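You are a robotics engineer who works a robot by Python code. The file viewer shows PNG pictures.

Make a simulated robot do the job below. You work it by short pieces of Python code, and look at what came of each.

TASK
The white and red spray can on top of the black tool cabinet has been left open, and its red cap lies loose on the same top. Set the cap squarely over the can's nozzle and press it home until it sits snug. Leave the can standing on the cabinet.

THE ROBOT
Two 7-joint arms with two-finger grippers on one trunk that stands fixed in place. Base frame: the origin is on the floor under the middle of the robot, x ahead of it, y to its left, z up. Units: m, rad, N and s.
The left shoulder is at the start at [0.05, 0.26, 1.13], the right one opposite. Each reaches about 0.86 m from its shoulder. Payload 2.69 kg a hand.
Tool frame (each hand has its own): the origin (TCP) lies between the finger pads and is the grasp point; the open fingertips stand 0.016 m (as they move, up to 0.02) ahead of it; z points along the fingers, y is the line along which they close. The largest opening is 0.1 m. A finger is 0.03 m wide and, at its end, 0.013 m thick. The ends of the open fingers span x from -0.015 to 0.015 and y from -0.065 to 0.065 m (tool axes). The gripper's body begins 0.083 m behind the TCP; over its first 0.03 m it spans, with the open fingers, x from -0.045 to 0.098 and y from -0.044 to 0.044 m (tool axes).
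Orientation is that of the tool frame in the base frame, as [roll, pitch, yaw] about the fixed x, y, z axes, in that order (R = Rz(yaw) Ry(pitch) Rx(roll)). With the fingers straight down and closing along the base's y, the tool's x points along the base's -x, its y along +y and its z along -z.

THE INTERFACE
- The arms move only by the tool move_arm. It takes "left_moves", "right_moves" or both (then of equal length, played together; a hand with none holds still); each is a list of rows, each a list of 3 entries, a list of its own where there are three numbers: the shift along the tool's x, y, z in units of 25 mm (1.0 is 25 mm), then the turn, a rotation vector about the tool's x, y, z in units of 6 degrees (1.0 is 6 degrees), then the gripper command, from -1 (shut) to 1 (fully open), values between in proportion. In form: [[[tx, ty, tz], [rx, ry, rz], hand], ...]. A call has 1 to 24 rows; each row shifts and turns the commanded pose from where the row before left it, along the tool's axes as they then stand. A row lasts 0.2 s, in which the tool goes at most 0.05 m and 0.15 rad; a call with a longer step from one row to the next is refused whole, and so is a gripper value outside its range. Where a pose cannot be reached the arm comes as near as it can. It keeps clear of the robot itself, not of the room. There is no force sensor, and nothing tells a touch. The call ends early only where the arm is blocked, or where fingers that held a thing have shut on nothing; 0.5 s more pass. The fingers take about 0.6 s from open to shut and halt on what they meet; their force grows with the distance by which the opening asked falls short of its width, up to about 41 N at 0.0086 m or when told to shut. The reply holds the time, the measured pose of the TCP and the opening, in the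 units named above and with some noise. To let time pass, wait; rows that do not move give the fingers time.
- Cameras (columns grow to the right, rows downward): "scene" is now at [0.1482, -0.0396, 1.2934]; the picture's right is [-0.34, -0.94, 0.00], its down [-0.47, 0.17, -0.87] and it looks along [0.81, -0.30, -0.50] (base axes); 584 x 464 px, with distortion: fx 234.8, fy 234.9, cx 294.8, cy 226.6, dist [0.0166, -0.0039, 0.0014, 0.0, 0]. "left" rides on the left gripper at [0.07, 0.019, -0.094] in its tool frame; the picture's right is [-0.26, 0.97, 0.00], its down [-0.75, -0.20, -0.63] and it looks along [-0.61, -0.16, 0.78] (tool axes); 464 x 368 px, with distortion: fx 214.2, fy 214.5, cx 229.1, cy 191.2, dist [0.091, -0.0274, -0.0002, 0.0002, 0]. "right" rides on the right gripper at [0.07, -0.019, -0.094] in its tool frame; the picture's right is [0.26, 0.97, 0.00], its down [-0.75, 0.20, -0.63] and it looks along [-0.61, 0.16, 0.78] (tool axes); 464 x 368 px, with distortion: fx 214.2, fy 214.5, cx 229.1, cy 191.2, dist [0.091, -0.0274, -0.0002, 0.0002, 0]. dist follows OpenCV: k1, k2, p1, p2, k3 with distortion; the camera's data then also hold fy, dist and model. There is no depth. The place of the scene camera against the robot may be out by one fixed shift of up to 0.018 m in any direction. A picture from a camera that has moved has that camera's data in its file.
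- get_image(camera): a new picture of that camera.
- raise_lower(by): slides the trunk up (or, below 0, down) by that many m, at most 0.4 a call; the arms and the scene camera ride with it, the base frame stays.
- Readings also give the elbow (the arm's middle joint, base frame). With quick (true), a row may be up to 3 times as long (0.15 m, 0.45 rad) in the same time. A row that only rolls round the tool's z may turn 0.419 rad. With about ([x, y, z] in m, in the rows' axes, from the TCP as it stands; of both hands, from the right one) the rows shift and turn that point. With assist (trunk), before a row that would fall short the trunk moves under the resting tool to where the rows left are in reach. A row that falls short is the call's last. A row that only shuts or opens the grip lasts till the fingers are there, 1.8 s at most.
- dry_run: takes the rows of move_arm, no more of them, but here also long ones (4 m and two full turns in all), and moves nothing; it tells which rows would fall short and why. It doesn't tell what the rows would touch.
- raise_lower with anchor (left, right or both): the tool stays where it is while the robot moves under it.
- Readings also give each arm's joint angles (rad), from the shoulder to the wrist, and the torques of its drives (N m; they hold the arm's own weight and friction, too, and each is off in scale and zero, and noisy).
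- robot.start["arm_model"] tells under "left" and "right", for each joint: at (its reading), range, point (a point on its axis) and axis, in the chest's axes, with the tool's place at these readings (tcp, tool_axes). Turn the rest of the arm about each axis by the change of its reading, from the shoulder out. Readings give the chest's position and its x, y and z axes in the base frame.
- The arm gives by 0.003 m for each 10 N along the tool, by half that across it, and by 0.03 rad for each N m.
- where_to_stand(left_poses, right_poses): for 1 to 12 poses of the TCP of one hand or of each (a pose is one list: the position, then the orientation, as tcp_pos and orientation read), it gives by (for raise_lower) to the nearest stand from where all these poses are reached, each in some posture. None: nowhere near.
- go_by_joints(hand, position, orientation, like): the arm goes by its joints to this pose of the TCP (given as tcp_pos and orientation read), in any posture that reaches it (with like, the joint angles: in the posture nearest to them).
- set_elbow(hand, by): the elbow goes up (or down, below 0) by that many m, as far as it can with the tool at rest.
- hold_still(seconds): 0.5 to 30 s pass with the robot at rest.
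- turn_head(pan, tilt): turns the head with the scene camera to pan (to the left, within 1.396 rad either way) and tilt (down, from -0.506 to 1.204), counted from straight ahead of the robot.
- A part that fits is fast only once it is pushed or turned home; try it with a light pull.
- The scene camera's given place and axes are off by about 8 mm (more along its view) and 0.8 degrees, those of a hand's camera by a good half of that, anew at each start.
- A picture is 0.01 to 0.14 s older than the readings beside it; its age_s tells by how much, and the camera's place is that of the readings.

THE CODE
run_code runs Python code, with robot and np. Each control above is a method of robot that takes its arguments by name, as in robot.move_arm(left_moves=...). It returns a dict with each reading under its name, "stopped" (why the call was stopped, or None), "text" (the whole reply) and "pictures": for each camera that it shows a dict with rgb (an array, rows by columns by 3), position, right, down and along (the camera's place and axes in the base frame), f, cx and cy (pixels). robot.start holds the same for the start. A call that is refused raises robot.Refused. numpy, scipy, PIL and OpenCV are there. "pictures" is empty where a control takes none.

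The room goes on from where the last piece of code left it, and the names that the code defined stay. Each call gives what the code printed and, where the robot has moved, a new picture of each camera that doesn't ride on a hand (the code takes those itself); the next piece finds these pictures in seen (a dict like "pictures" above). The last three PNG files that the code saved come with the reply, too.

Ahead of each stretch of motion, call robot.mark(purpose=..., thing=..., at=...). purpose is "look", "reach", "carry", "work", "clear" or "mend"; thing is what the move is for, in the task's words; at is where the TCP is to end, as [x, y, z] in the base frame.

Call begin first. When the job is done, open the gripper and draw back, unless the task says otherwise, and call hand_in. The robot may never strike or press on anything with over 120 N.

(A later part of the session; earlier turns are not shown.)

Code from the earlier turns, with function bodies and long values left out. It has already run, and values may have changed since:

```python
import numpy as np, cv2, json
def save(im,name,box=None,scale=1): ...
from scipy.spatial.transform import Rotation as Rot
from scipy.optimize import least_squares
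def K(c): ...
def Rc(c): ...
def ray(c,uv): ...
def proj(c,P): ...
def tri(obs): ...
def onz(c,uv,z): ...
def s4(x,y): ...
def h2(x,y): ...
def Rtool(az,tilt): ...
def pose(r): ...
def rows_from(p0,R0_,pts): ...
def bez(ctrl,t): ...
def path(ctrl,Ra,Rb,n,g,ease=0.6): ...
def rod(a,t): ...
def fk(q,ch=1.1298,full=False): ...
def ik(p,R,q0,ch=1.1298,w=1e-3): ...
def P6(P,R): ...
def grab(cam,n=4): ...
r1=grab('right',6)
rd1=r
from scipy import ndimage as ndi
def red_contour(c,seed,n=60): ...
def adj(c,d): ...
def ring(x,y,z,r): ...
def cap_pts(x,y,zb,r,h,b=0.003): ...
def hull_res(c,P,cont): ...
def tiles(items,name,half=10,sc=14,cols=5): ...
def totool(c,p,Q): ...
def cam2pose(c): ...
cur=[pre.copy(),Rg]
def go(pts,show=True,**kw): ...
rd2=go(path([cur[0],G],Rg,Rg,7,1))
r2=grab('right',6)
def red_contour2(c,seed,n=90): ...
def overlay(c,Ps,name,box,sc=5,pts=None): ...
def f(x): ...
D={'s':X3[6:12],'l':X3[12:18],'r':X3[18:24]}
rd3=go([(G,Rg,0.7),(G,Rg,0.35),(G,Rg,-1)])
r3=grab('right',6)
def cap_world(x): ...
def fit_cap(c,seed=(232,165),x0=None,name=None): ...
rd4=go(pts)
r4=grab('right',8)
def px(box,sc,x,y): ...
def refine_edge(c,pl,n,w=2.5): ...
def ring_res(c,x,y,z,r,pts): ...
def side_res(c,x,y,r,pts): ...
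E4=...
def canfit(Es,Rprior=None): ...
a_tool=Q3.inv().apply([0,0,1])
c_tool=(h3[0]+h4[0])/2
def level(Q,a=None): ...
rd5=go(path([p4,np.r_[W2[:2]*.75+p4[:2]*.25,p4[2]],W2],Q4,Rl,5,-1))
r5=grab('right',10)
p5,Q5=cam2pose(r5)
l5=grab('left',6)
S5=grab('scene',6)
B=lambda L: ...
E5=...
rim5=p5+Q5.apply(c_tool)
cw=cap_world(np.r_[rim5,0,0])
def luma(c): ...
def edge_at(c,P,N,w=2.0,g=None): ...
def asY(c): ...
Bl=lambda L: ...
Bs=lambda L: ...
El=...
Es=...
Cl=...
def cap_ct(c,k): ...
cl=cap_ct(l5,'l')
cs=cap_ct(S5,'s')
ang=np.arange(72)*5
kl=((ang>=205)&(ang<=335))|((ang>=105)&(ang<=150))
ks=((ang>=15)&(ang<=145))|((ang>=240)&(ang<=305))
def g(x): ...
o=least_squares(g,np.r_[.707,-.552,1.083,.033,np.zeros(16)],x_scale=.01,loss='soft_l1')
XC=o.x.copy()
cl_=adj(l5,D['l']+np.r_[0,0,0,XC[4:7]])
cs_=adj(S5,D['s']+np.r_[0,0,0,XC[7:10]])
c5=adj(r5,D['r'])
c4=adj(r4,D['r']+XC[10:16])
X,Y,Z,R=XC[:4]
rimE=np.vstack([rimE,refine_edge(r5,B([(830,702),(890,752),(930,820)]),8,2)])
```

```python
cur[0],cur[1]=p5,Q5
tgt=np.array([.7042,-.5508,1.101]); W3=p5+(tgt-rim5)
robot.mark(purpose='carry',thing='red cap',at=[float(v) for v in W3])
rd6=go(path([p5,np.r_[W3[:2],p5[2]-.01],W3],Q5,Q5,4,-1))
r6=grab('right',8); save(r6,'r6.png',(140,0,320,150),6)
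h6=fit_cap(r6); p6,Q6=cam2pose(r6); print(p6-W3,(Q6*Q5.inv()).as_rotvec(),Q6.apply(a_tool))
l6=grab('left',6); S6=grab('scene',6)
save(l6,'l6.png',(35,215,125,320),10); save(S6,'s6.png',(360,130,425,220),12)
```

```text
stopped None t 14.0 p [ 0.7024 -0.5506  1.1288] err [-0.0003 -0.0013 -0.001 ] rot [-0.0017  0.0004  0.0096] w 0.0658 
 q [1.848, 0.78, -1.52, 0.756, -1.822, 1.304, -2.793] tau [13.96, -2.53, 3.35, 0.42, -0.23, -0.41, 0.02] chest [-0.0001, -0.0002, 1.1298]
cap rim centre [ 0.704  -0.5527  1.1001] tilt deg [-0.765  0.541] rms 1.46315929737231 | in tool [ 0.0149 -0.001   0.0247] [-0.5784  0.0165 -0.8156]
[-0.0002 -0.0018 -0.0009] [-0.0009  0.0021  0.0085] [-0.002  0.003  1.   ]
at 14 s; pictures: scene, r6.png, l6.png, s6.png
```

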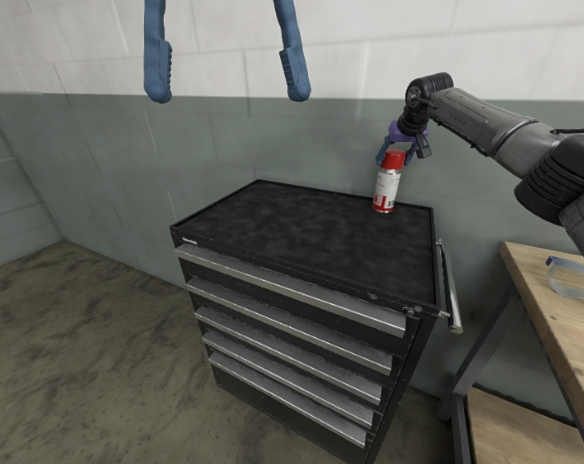

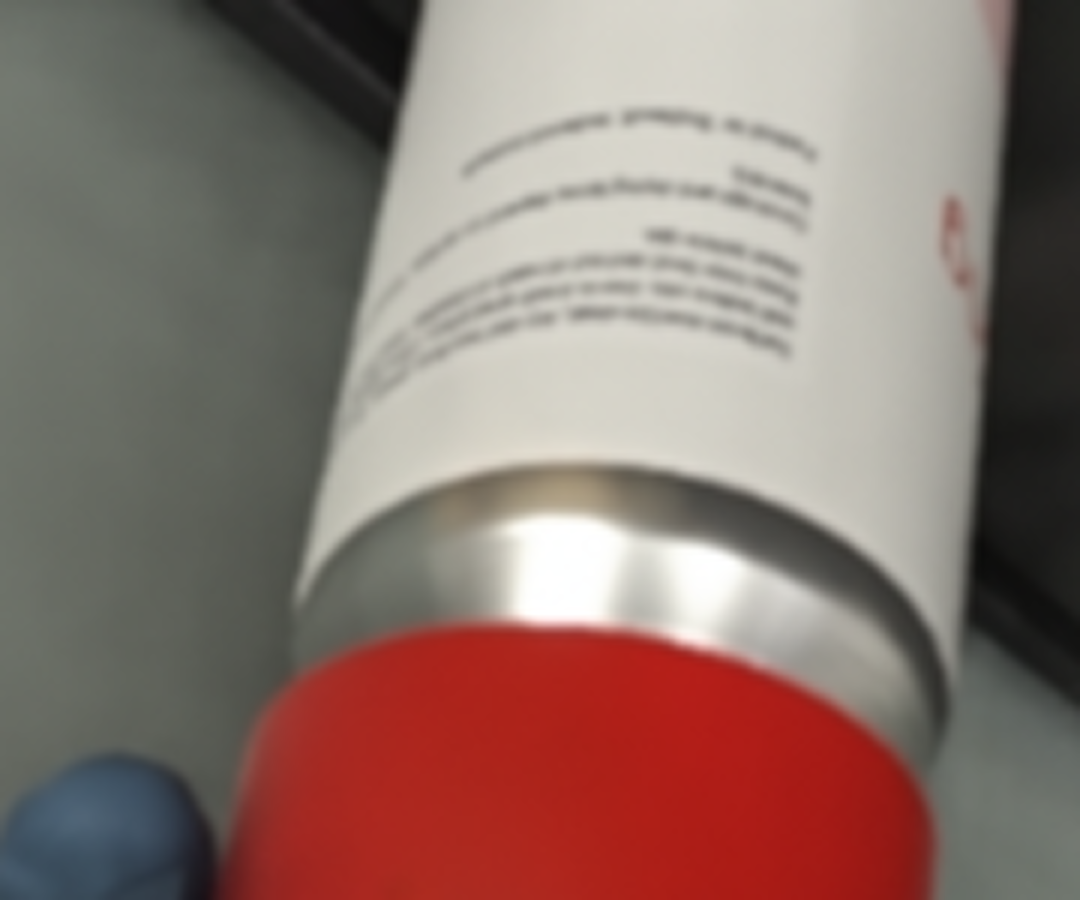

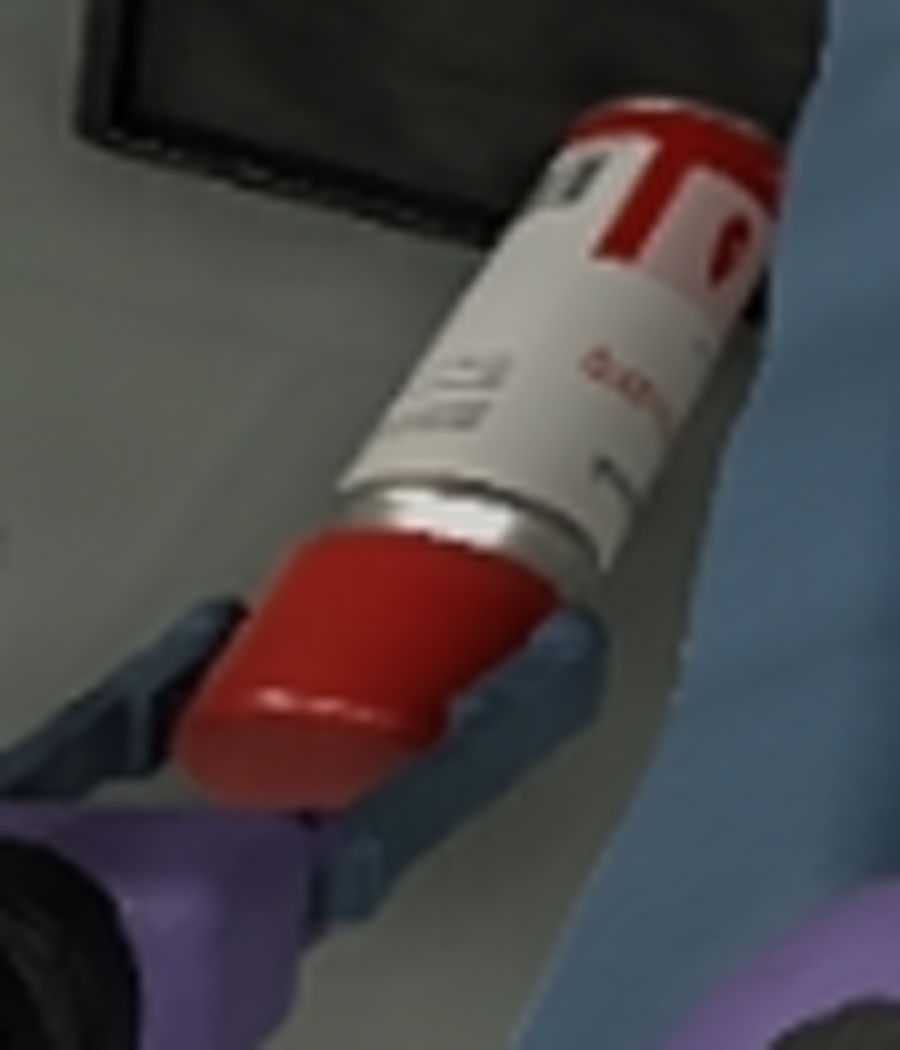

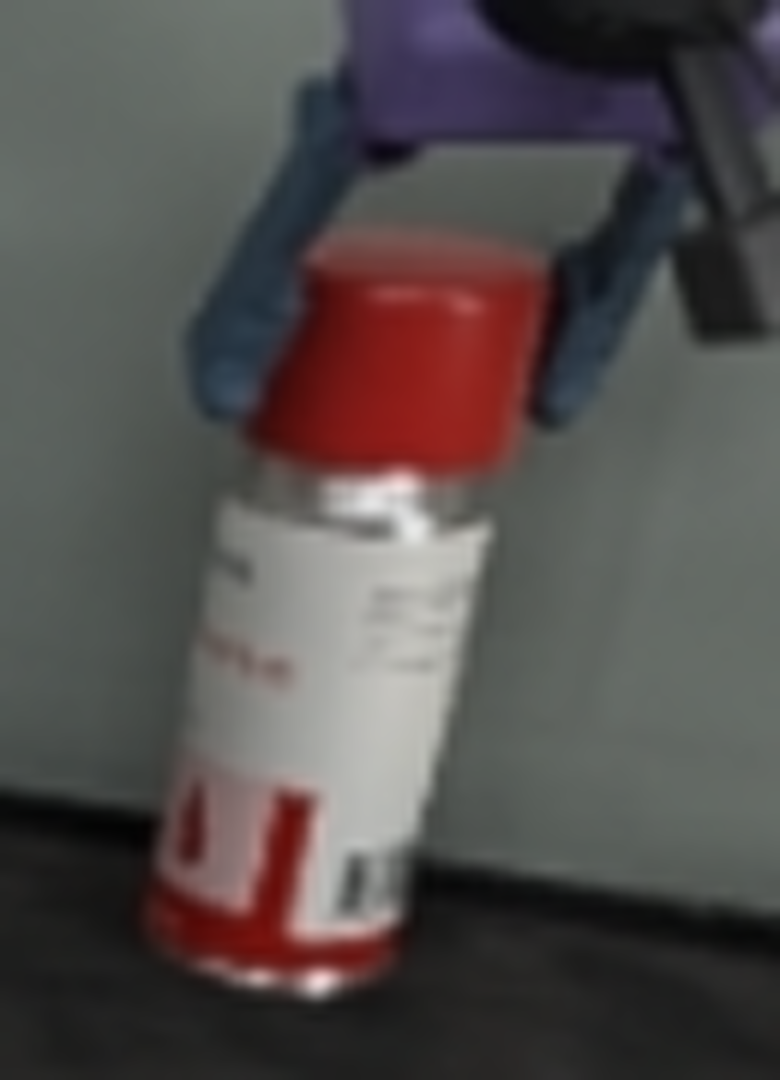

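```python
def can_edges(c,x):
    ca=adj(c,D['r']); X,Y,Z,R=x[:4]; o_=ca['position']; a0=np.arctan2(o_[1]-Y,o_[0]-X); da=np.arccos(R/np.hypot(o_[0]-X,o_[1]-Y))
    P=lambda a,z:proj(ca,np.array([X+R*np.cos(a),Y+R*np.sin(a),z]))[0]
    return dict(c=c,ring=refine_edge(c,[P(a0+t,Z) for t in np.linspace(-1.15,1.15,9)],26,2.5),
      side=np.vstack([refine_edge(c,[P(a0+sg*da,Z-.005),P(a0+sg*da,Z-.05)],12,3.5) for sg in (1,-1)]))
E6=can_edges(r6,XC); x6=canfit([E6],.0319); E6=can_edges(r6,x6); x6=canfit([E6],.0319)
canfit([E5,E6]);canfit([E4,E5,E6])
rim6=p6+Q6.apply(c_tool); print(rim6, x6[:3]-rim6)
cw6=cap_world(np.r_[rim6,0,0])
overlay(adj(r6,D['r']),[ring(*x6[:4]),cw6],'a.png',(140,0,320,240),4,np.vstack([E6['ring'],E6['side']]))
# external check: cap position in the left and scene pictures against the can
cl6=red_contour2(l6,proj(cl_,rim6+[0,0,.02])[0],72); cs6=red_contour2(S6,proj(cs_,rim6+[0,0,.02])[0],72)
for nm,c,ct,b in (('l',cl_,cl6[kl],-.07),('s',cs_,cs6[ks],-.3)):
    d=rim6-c['position']; n=np.array([-d[1],d[0],0]); n/=np.linalg.norm(n)
    oo=least_squares(lambda x:hull_res(c,cap_world(np.r_[np.r_[XC[:2],x[1]]+n*x[0],0,0]),ct)-b,[0,1.1],x_scale=.01,loss='soft_l1',f_scale=.3); print(nm,n,oo.x,'hand says',(rim6-x6[:3])@n)
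```

```text
[ 0.7036 -0.5517  1.0866  0.0319  1.117   0.007 ] 0.3035003665762786
[ 0.7034 -0.5518  1.0867  0.0319  1.117   0.007 ] 0.33814287757737105
[ 0.7033 -0.5512  1.0869  0.0318  1.117   0.007 ] 0.7096141001392993
[ 0.7032 -0.5512  1.0867  0.0318  1.1191  0.0077] 0.7755791773011427
[ 0.7039 -0.5526  1.1001] [-0.0005  0.0008 -0.0134]
l [0.784  0.6208 0.    ] [-0.0003  1.1007] hand says -0.00011932524277195739
s [0.6764 0.7366 0.    ] [-0.001   1.1011] hand says -0.00026251560800842725
at 14 s; pictures: a.png
```

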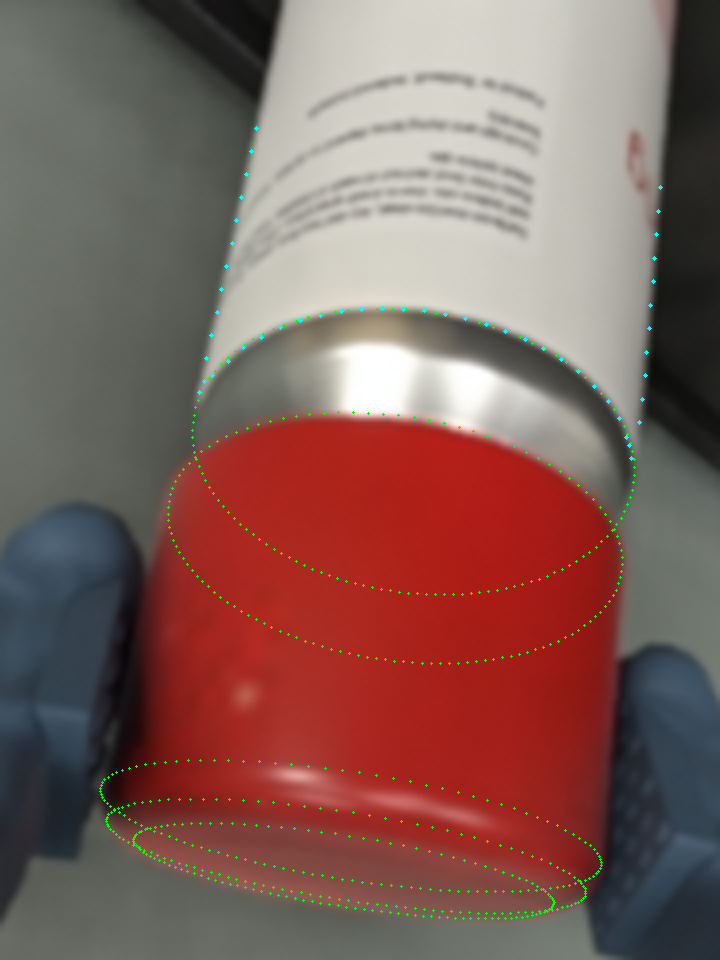

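```python
fw=np.array([np.cos(np.radians(-22)),np.sin(np.radians(-22)),0])
cur[0],cur[1]=p6,Q6
Wc=p6+np.array([-.0004,.0008,-.0134]); pd=np.array([0,0,-1])+.25*fw
robot.mark(purpose='work',thing='red cap',at=[float(v) for v in Wc])
pts=[(p6+[-.0004,.0008,-.004],Q6,-1),(p6+[-.0004,.0008,-.008],Q6,-1),(p6+[-.0004,.0008,-.011],Q6,-1),(Wc,Q6,-1),(Wc+pd*.002,Q6,-1),(Wc+pd*.004,Q6,-1)]
rd7=go(pts)
def force(rd,ref):
    q=np.array(rd['right_joint angles']); p,R,P,A=fk(q,full=True); J=np.cross(A,p-P)
    dt=np.array(rd['right_joint torques'])-np.array(ref['right_joint torques']); return np.linalg.lstsq(J,dt,rcond=None)[0]
def check(rd,tag):
    c=grab('right',6); p,Q=cam2pose(c); h=fit_cap(c); print('F on world',force(rd,rd6))
    save(c,'r.png',(130,0,330,250),4); l=grab('left',4); S=grab('scene',4)
    save(l,'l.png',(35,215,125,320),10); save(S,'s.png',(360,130,425,220),12); return c,l,S
r7,l7,S7=check(rd7,'7')
```

```text
stopped None t 15.4 p [ 0.7037 -0.5483  1.1173] err [0.0007 0.0023 0.0058] rot [-0.0031 -0.0073  0.0001] w 0.0658 
 q [1.827, 0.796, -1.522, 0.785, -1.827, 1.283, -2.773] tau [9.01, -2.08, 1.91, 0.82, 0.22, 0.16, 0.06] chest [-0.001, 0.0004, 1.1301]
cap rim centre [ 0.7033 -0.5504  1.0895] tilt deg [-1.036  -0.3146] rms 1.4465577753167278 | in tool [ 0.0148 -0.001   0.0249] [-0.5713  0.0158 -0.8206]
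F on world [-0.1003  0.7008 -7.2551]
at 15 s; pictures: scene, r.png, l.png, s.png
```

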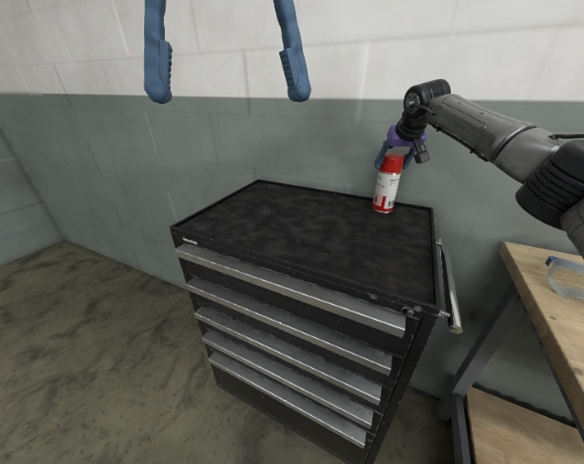

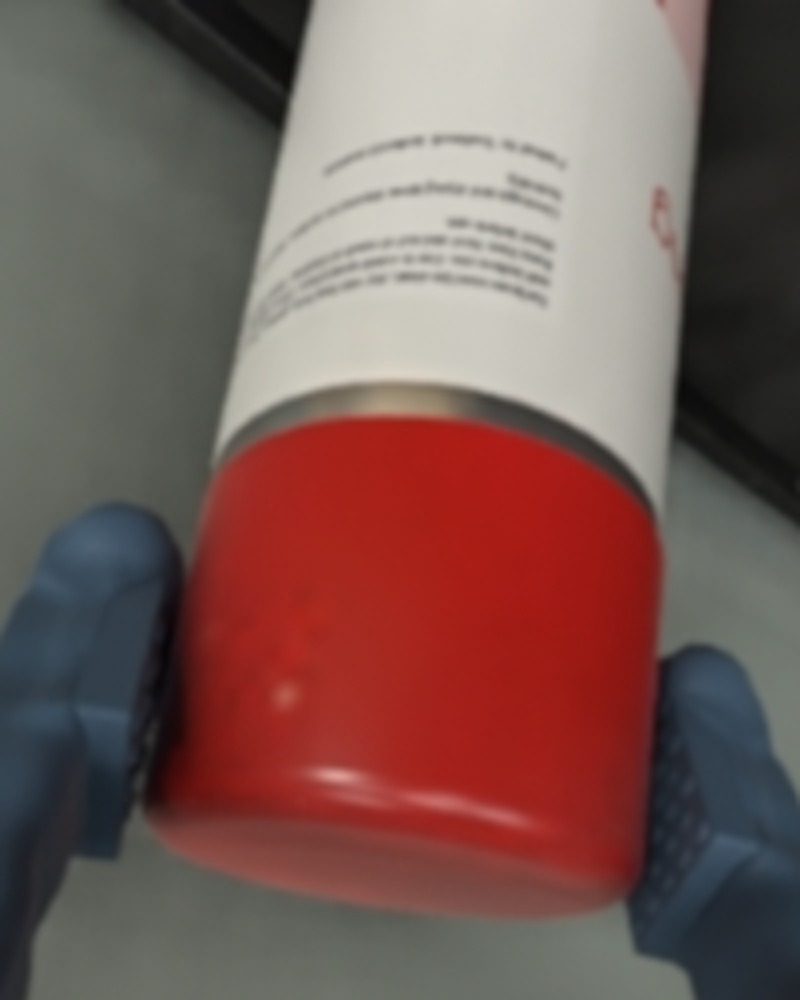

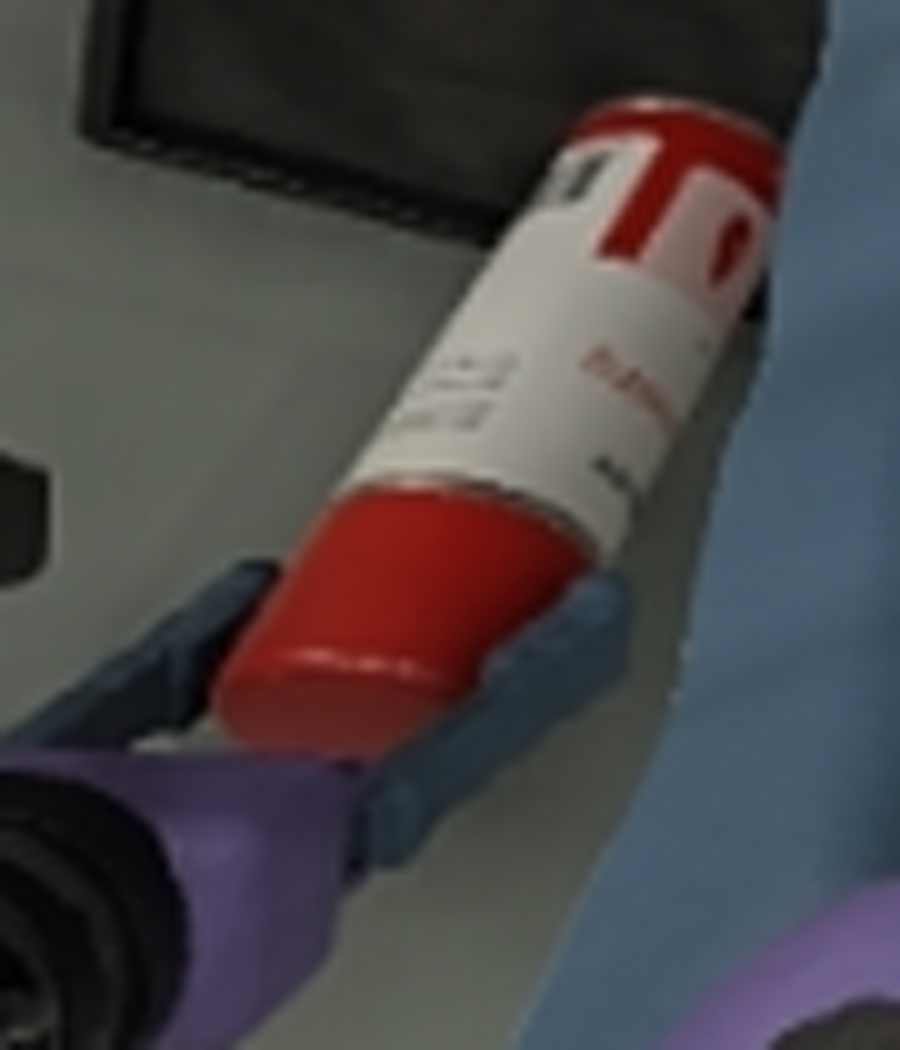

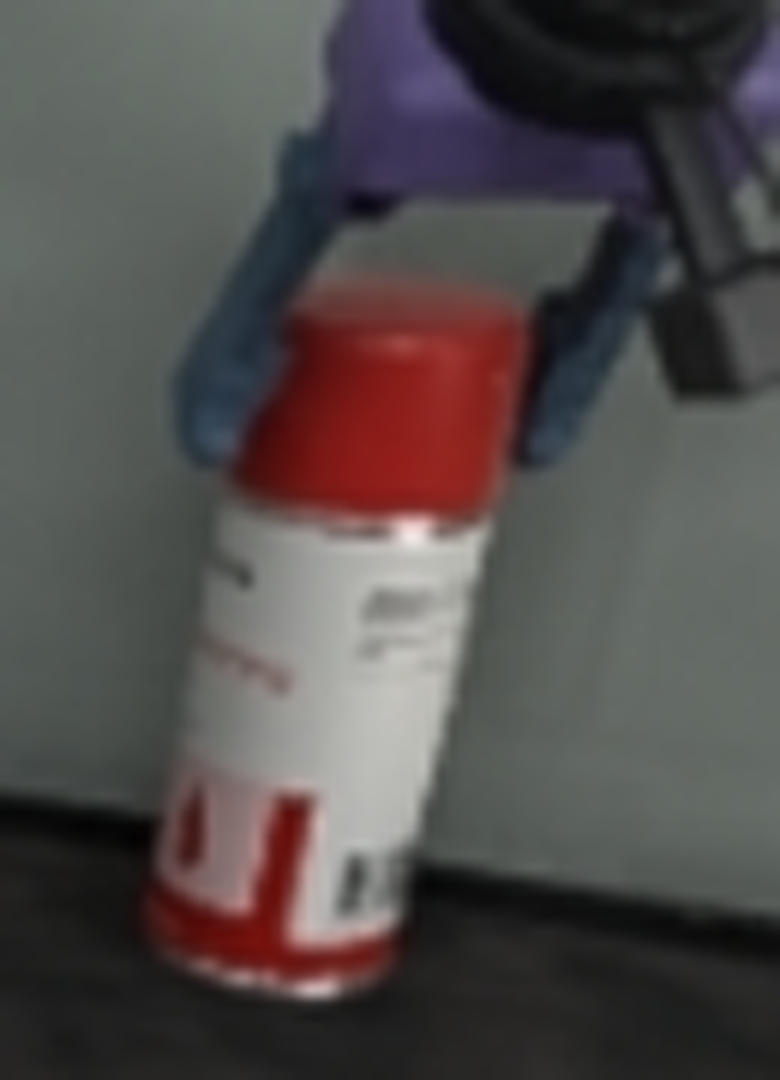

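```python
def gap(c):
    p,Q=cam2pose(c); h=fit_cap(c); rim=p+Q.apply(h[0]); x=np.r_[rim[:2],rim[2]-.003,.0319]
    for _ in range(2): x=canfit([can_edges(c,x)],.0319)
    print('rim - label edge',rim-x[:3])
gap(r7)
fw=np.array([np.cos(np.radians(-30)),np.sin(np.radians(-30)),0]); pd=np.array([0,0,-1])+.25*fw
b=cur[0].copy()
rd8=go([(b+pd*d,Q6,-1) for d in (.003,.006,.009,.011)])
r8,l8,S8=check(rd8,'8'); gap(r8)
```

```text
cap rim centre [ 0.7033 -0.5504  1.0895] tilt deg [-1.036  -0.3146] rms 1.4465577753167278 | in tool [ 0.0148 -0.001   0.0249] [-0.5713  0.0158 -0.8206]
[ 0.7024 -0.5506  1.0861  0.0319  1.117   0.007 ] 0.37107190512409594
[ 0.7022 -0.5507  1.086   0.0319  1.117   0.007 ] 0.36983251245073884
rim - label edge [0.0011 0.0004 0.0035]
stopped None t 16.4 p [ 0.7025 -0.5488  1.116 ] err [-0.0029  0.0032  0.0155] rot [-0.0038 -0.0113  0.0027] w 0.0658 
 q [1.82, 0.796, -1.52, 0.782, -1.827, 1.272, -2.775] tau [1.5, -2.58, -0.66, 1.1, 1.04, 1.41, 0.1] chest [-0.0027, 0.0011, 1.1307]
cap rim centre [ 0.7048 -0.5508  1.0888] tilt deg [-0.9629 -0.5124] rms 1.4575697385303181 | in tool [ 0.015  -0.001   0.0248] [-0.5741  0.0149 -0.8187]
F on world [  0.1809   2.6241 -18.5649]
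cap rim centre [ 0.7048 -0.5508  1.0888] tilt deg [-0.9629 -0.5124] rms 1.4575697385303181 | in tool [ 0.015  -0.001   0.0248] [-0.5741  0.0149 -0.8187]
[ 0.7039 -0.5507  1.0861  0.0319  1.117   0.007 ] 0.39137150008792637
[ 0.7039 -0.5507  1.086   0.0319  1.117   0.007 ] 0.405944077877072
rim - label edge [ 0.0009 -0.0001  0.0028]
at 16 s; pictures: scene, r.png, l.png, s.png
```

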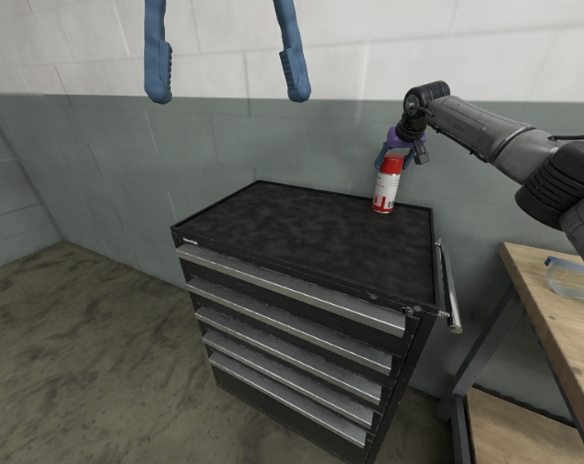

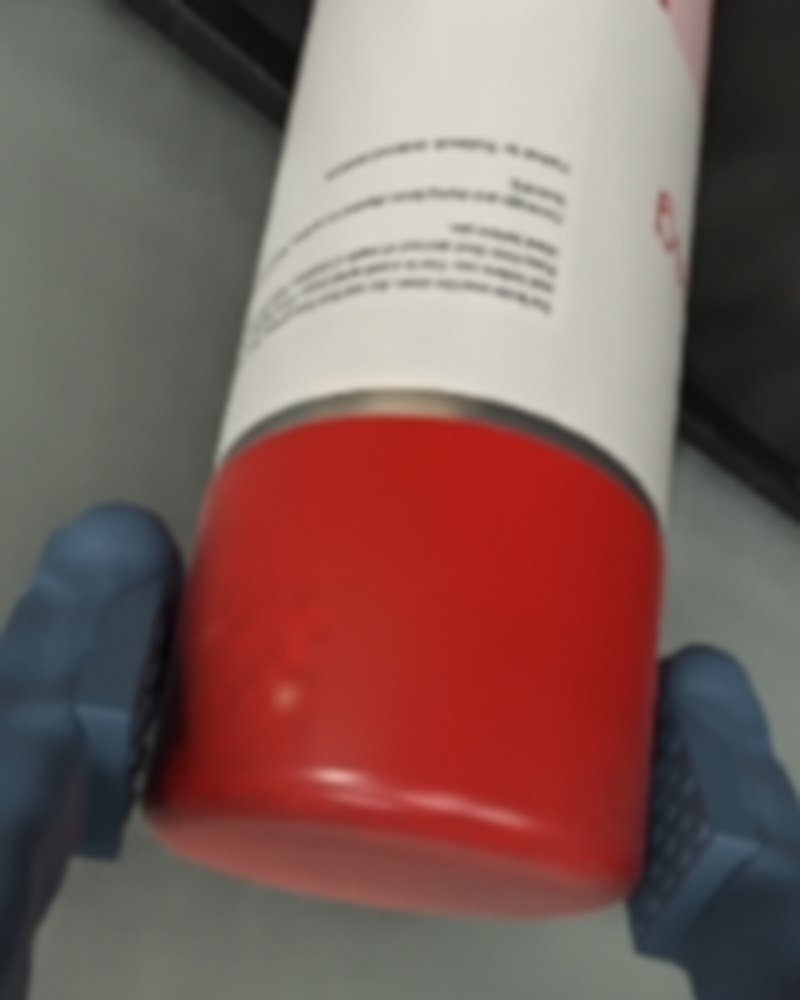

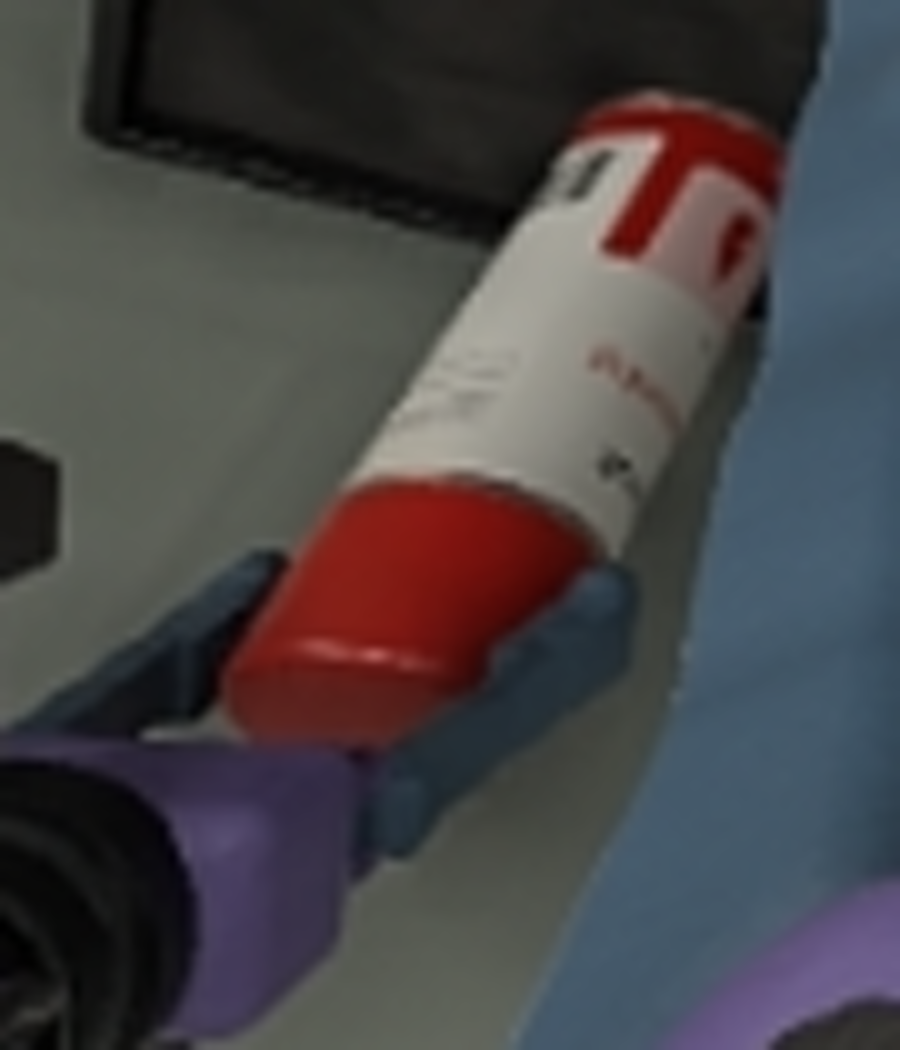

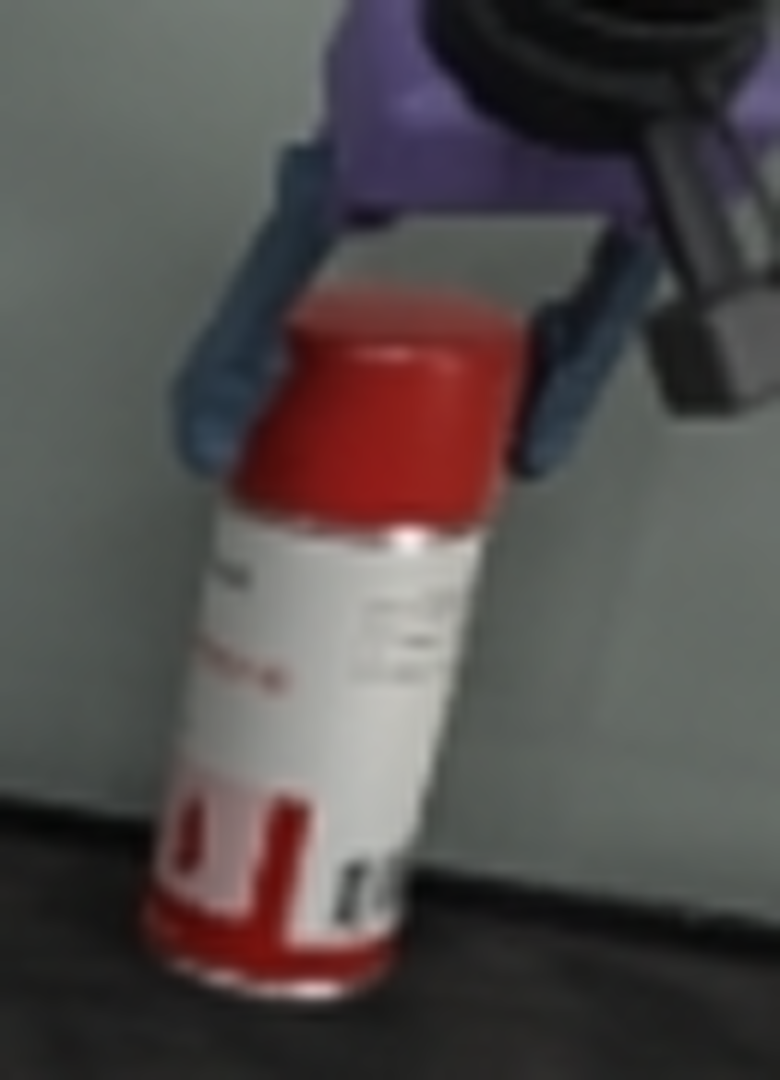

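```python
b=cur[0].copy(); pd2=np.array([.19,-.2,-1])
rd9=go([(b+pd2*d,Q6,-1) for d in (.003,.006,.009,.012)])
r9,l9,S9=check(rd9,'9'); gap(r9)
```

```text
stopped None t 17.5 p [ 0.7029 -0.549   1.1159] err [-0.0048  0.0054  0.0274] rot [-0.006  -0.0212  0.0038] w 0.0658 
 q [1.813, 0.794, -1.517, 0.775, -1.829, 1.257, -2.779] tau [-6.14, -1.74, -3.71, 0.47, 1.31, 2.18, 0.18] chest [-0.0046, 0.0026, 1.1302]
cap rim centre [ 0.7039 -0.5504  1.0883] tilt deg [-0.9843 -0.3052] rms 1.4395422666508615 | in tool [ 0.0153 -0.001   0.0246] [-0.5845  0.0166 -0.8112]
F on world [  3.2138   1.2755 -30.1421]
cap rim centre [ 0.7039 -0.5504  1.0883] tilt deg [-0.9843 -0.3052] rms 1.4395422666508615 | in tool [ 0.0153 -0.001   0.0246] [-0.5845  0.0166 -0.8112]
[ 0.7028 -0.5503  1.0857  0.0319  1.117   0.007 ] 0.39486389255513327
[ 0.7028 -0.5503  1.0857  0.0319  1.117   0.007 ] 0.40804673576679695
rim - label edge [ 0.0011 -0.0002  0.0026]
at 18 s; pictures: scene, r.png, l.png, s.png
```

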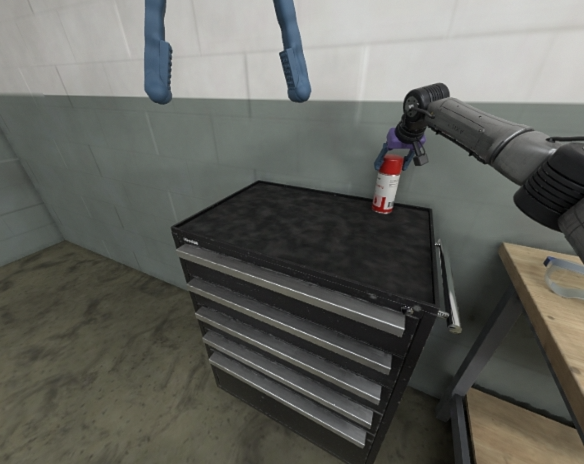

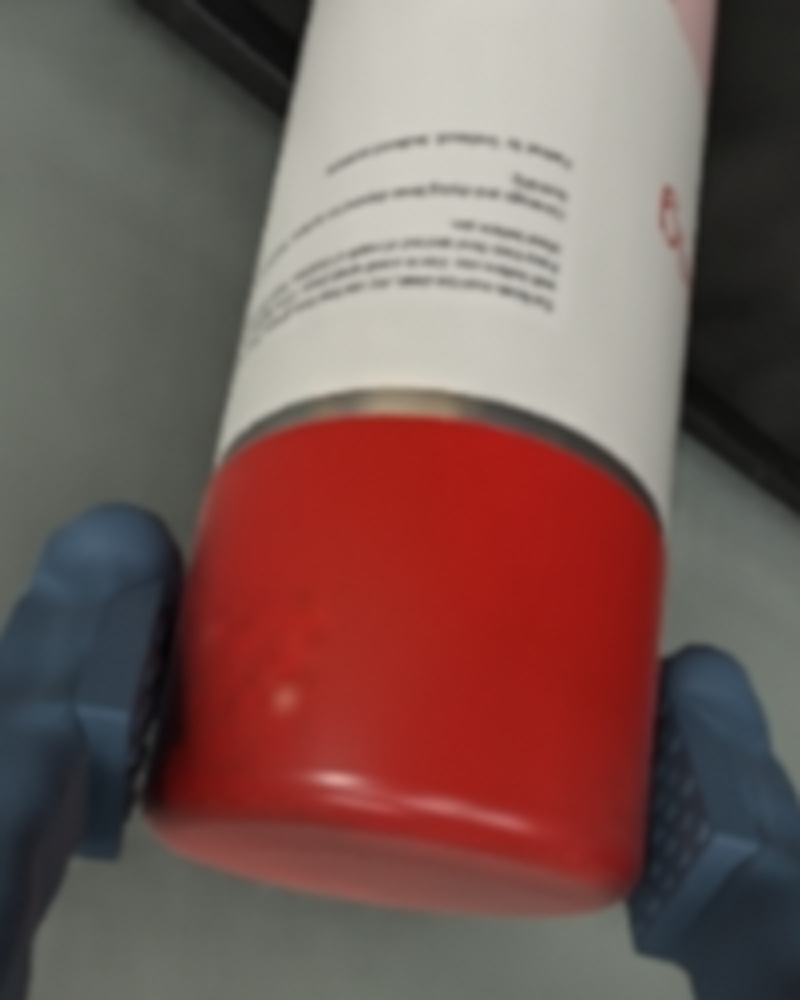

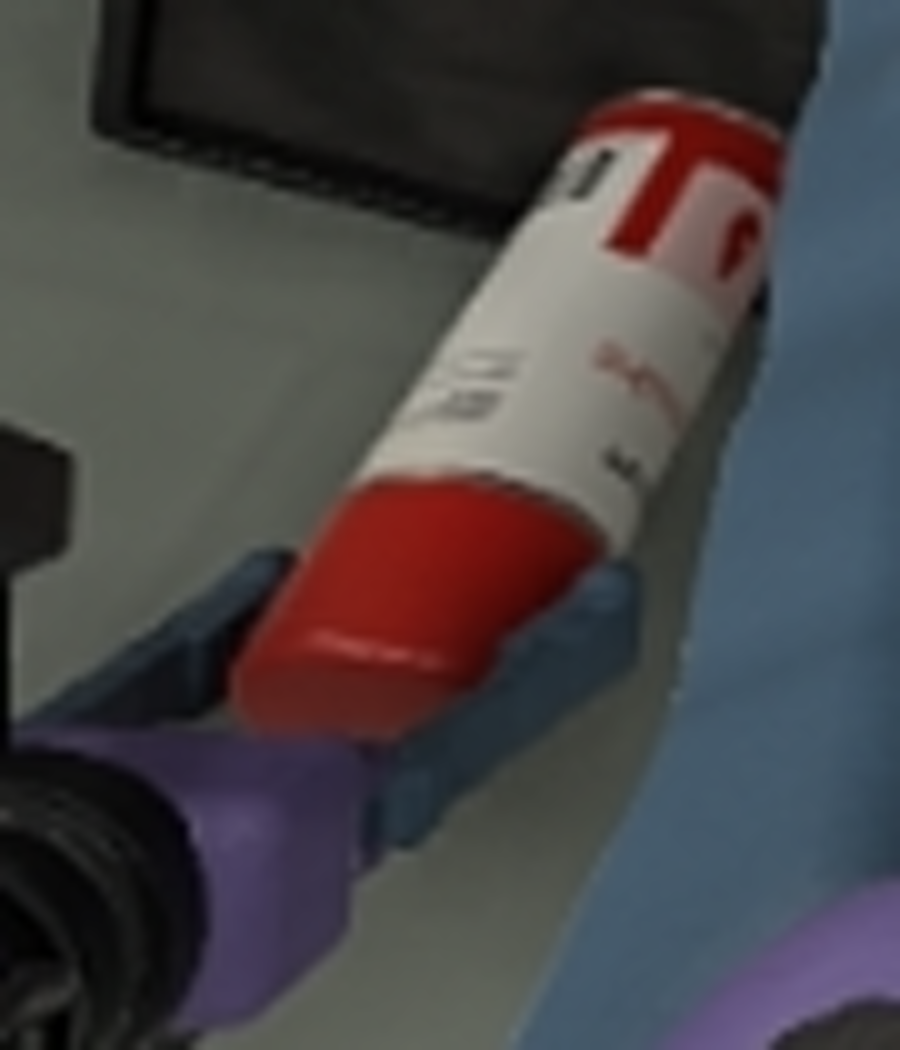

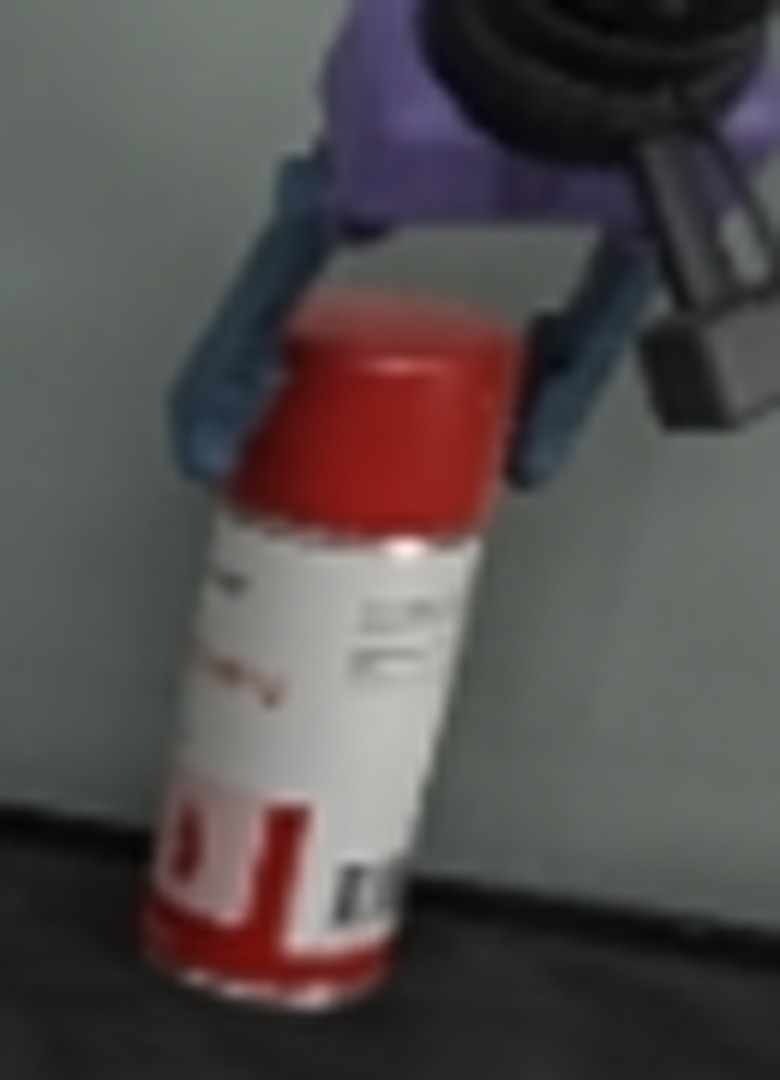

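```python
b=cur[0].copy(); Wp=Wc+[0,0,.008]
robot.mark(purpose='work',thing='red cap',at=[float(v) for v in Wp])
rd10=go([(b+(Wc-b)*t,Q6,-1) for t in (.25,.5,.75,1)]+[(Wc+[0,0,.004],Q6,-1),(Wp,Q6,-1)])
r10,l10,S10=check(rd10,'10'); gap(r10)
```

```text
stopped None t 19.0 p [ 0.7034 -0.5495  1.1232] err [ 0.0013  0.0008 -0.0003] rot [-0.0003  0.0045  0.0008] w 0.0658 
 q [1.838, 0.784, -1.517, 0.763, -1.826, 1.3, -2.786] tau [15.31, -2.26, 3.99, 0.81, -0.33, -0.77, 0.07] chest [-0.0001, -0.0005, 1.1295]
cap rim centre [ 0.7026 -0.5499  1.0944] tilt deg [-0.5103  1.2051] rms 1.4062939576742288 | in tool [ 0.0155 -0.001   0.0244] [-0.5882  0.0161 -0.8085]
F on world [-0.5421 -0.0624  2.1811]
cap rim centre [ 0.7026 -0.5499  1.0944] tilt deg [-0.5103  1.2051] rms 1.4062939576742288 | in tool [ 0.0155 -0.001   0.0244] [-0.5882  0.0161 -0.8085]
[ 0.7011 -0.5497  1.0927  0.0319  1.117   0.007 ] 0.4242208696880158
[ 0.7011 -0.5497  1.0926  0.0319  1.117   0.007 ] 0.42461094684924877
rim - label edge [ 0.0015 -0.0002  0.0018]
at 19 s; pictures: scene, r.png, l.png, s.png
```

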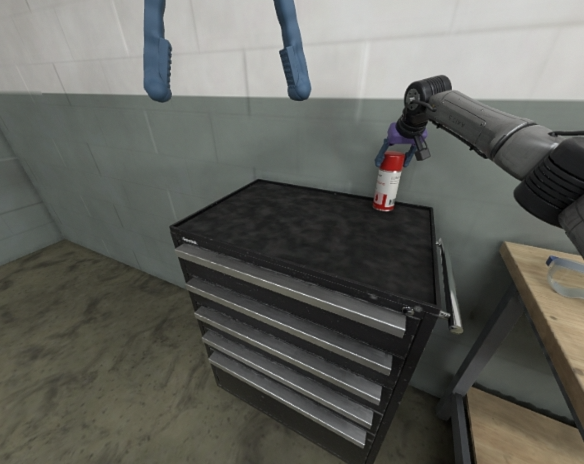

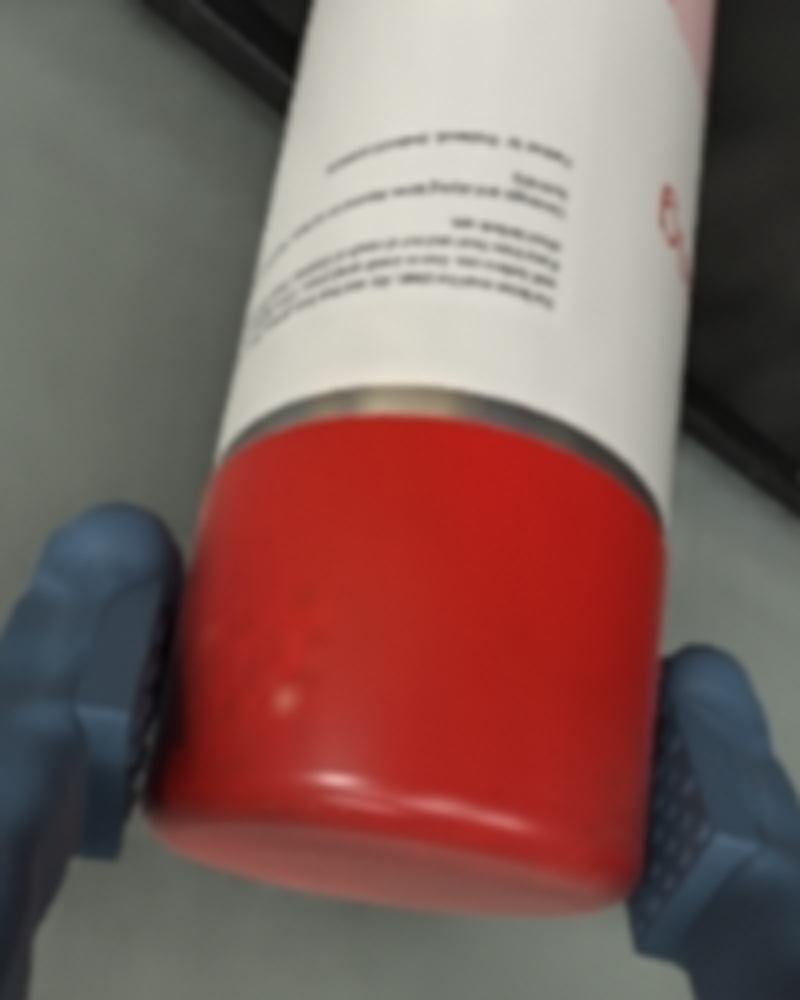

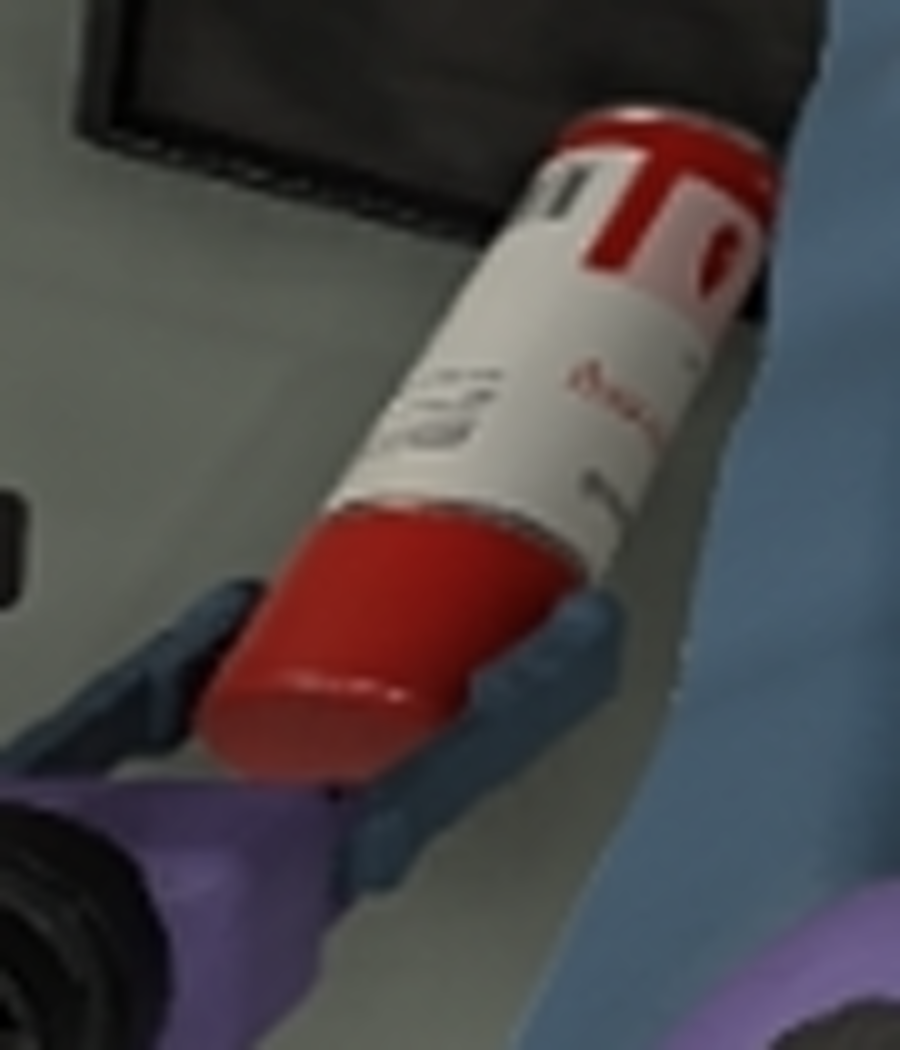

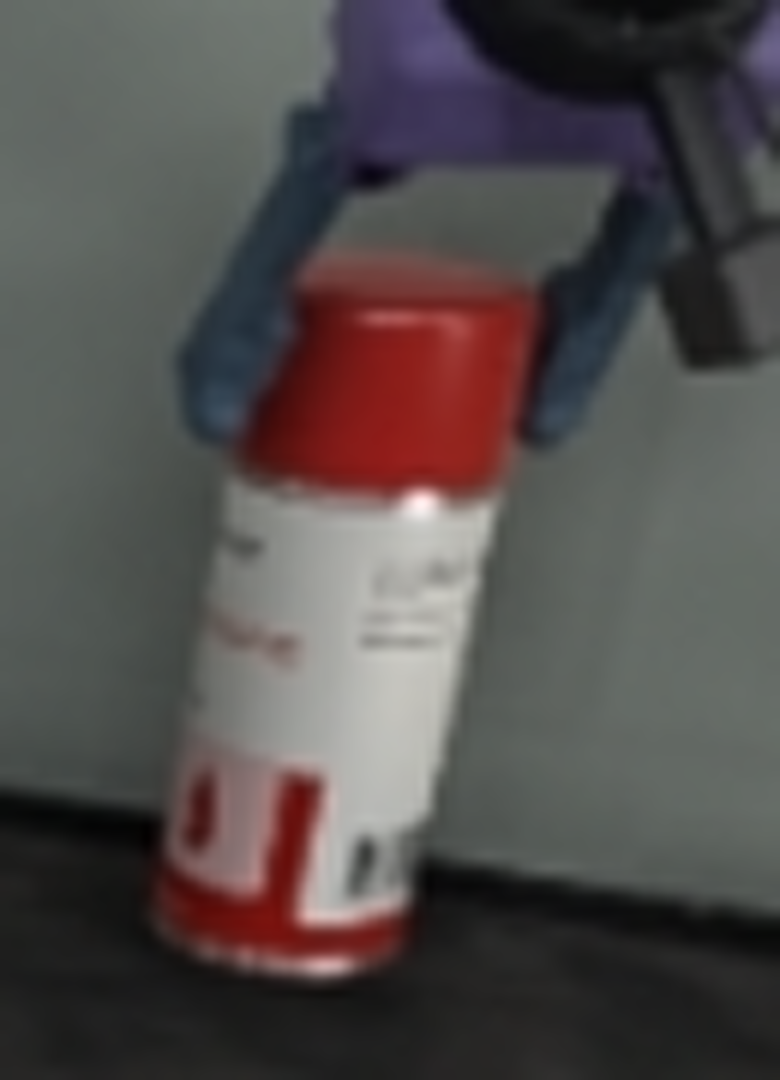

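```python
Qd=Rot.from_rotvec([-.005,-.016,0])*Q6; Wd=Wc+[0,0,-.0015]
robot.mark(purpose='carry',thing='spray can',at=[float(v) for v in Wd])
rd11=go(path([cur[0],Wd],Q6,Qd,3,-1))
print(force(rd11,rd6)); r11=grab('right',4); gap(r11)
Wr=Wd-Qd.apply([0,0,.13])
pts=[(Wd,Qd,1)]+path([Wd,Wr],Qd,Qd,6,1)
print(Wr,robot.dry_run(right_moves=rows_from(cur[0],cur[1],pts))['text'])
```

```text
stopped None t 19.9 p [ 0.702  -0.5496  1.1177] err [-0.0001  0.0007  0.0037] rot [-0.0007 -0.0043 -0.0002] w 0.0658 
 q [1.824, 0.817, -1.518, 0.824, -1.838, 1.271, -2.752] tau [11.91, -2.45, 3.11, 0.25, -0.02, -0.07, -0.08] chest [0.0002, 0.0002, 1.1291]
[ 0.2669  0.1309 -2.8332]
cap rim centre [ 0.7023 -0.551   1.0891] tilt deg [-0.8296  0.05  ] rms 1.4256414102823707 | in tool [ 0.0156 -0.0011  0.0244] [-0.5886  0.0173 -0.8083]
[ 0.7014 -0.5508  1.0863  0.0319  1.117   0.007 ] 0.39283602254080513
[ 0.7014 -0.5508  1.0863  0.0319  1.117   0.007 ] 0.4149119522916428
rim - label edge [ 0.0009 -0.0001  0.0028]
[ 0.631  -0.522   1.2191] every row is in reach
at 20 s; pictures: scene
```

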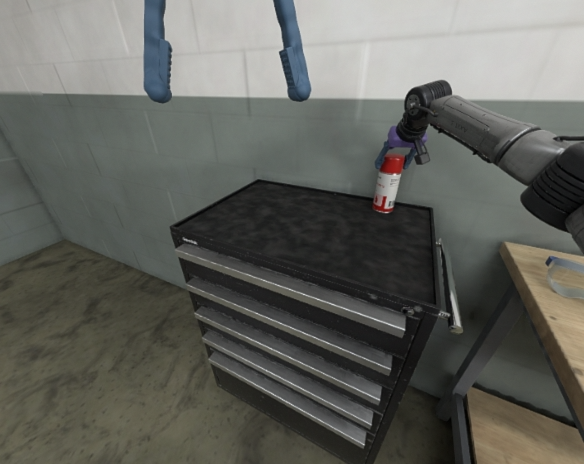

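```python
Wr=Wd-Qd.apply([0,0,.15])-fw*.02
robot.mark(purpose='clear',thing='red cap',at=[float(v) for v in Wr])
rd12=go([(Wd,Qd,1)]+path([Wd,Wr],Qd,Qd,7,1))
r12=grab('right',4); l12=grab('left',4); S12=grab('scene',4)
save(r12,'r.png',None,2); save(l12,'l.png',(35,215,125,320),10); save(S12,'s.png',(360,130,425,220),12)
```

```text
stopped None t 22.4 p [ 0.6037 -0.5064  1.2367] err [0.001  0.0012 0.0015] rot [ 0.0001 -0.0046  0.0004] w 0.0999 
 q [2.093, 0.97, -1.518, 1.218, -1.82, 1.597, -2.58] tau [10.57, -4.4, 4.1, -0.27, -0.23, -0.35, -0.05] chest [0.0007, -0.0001, 1.1289]
at 22 s; pictures: scene, r.png, l.png, s.png
```

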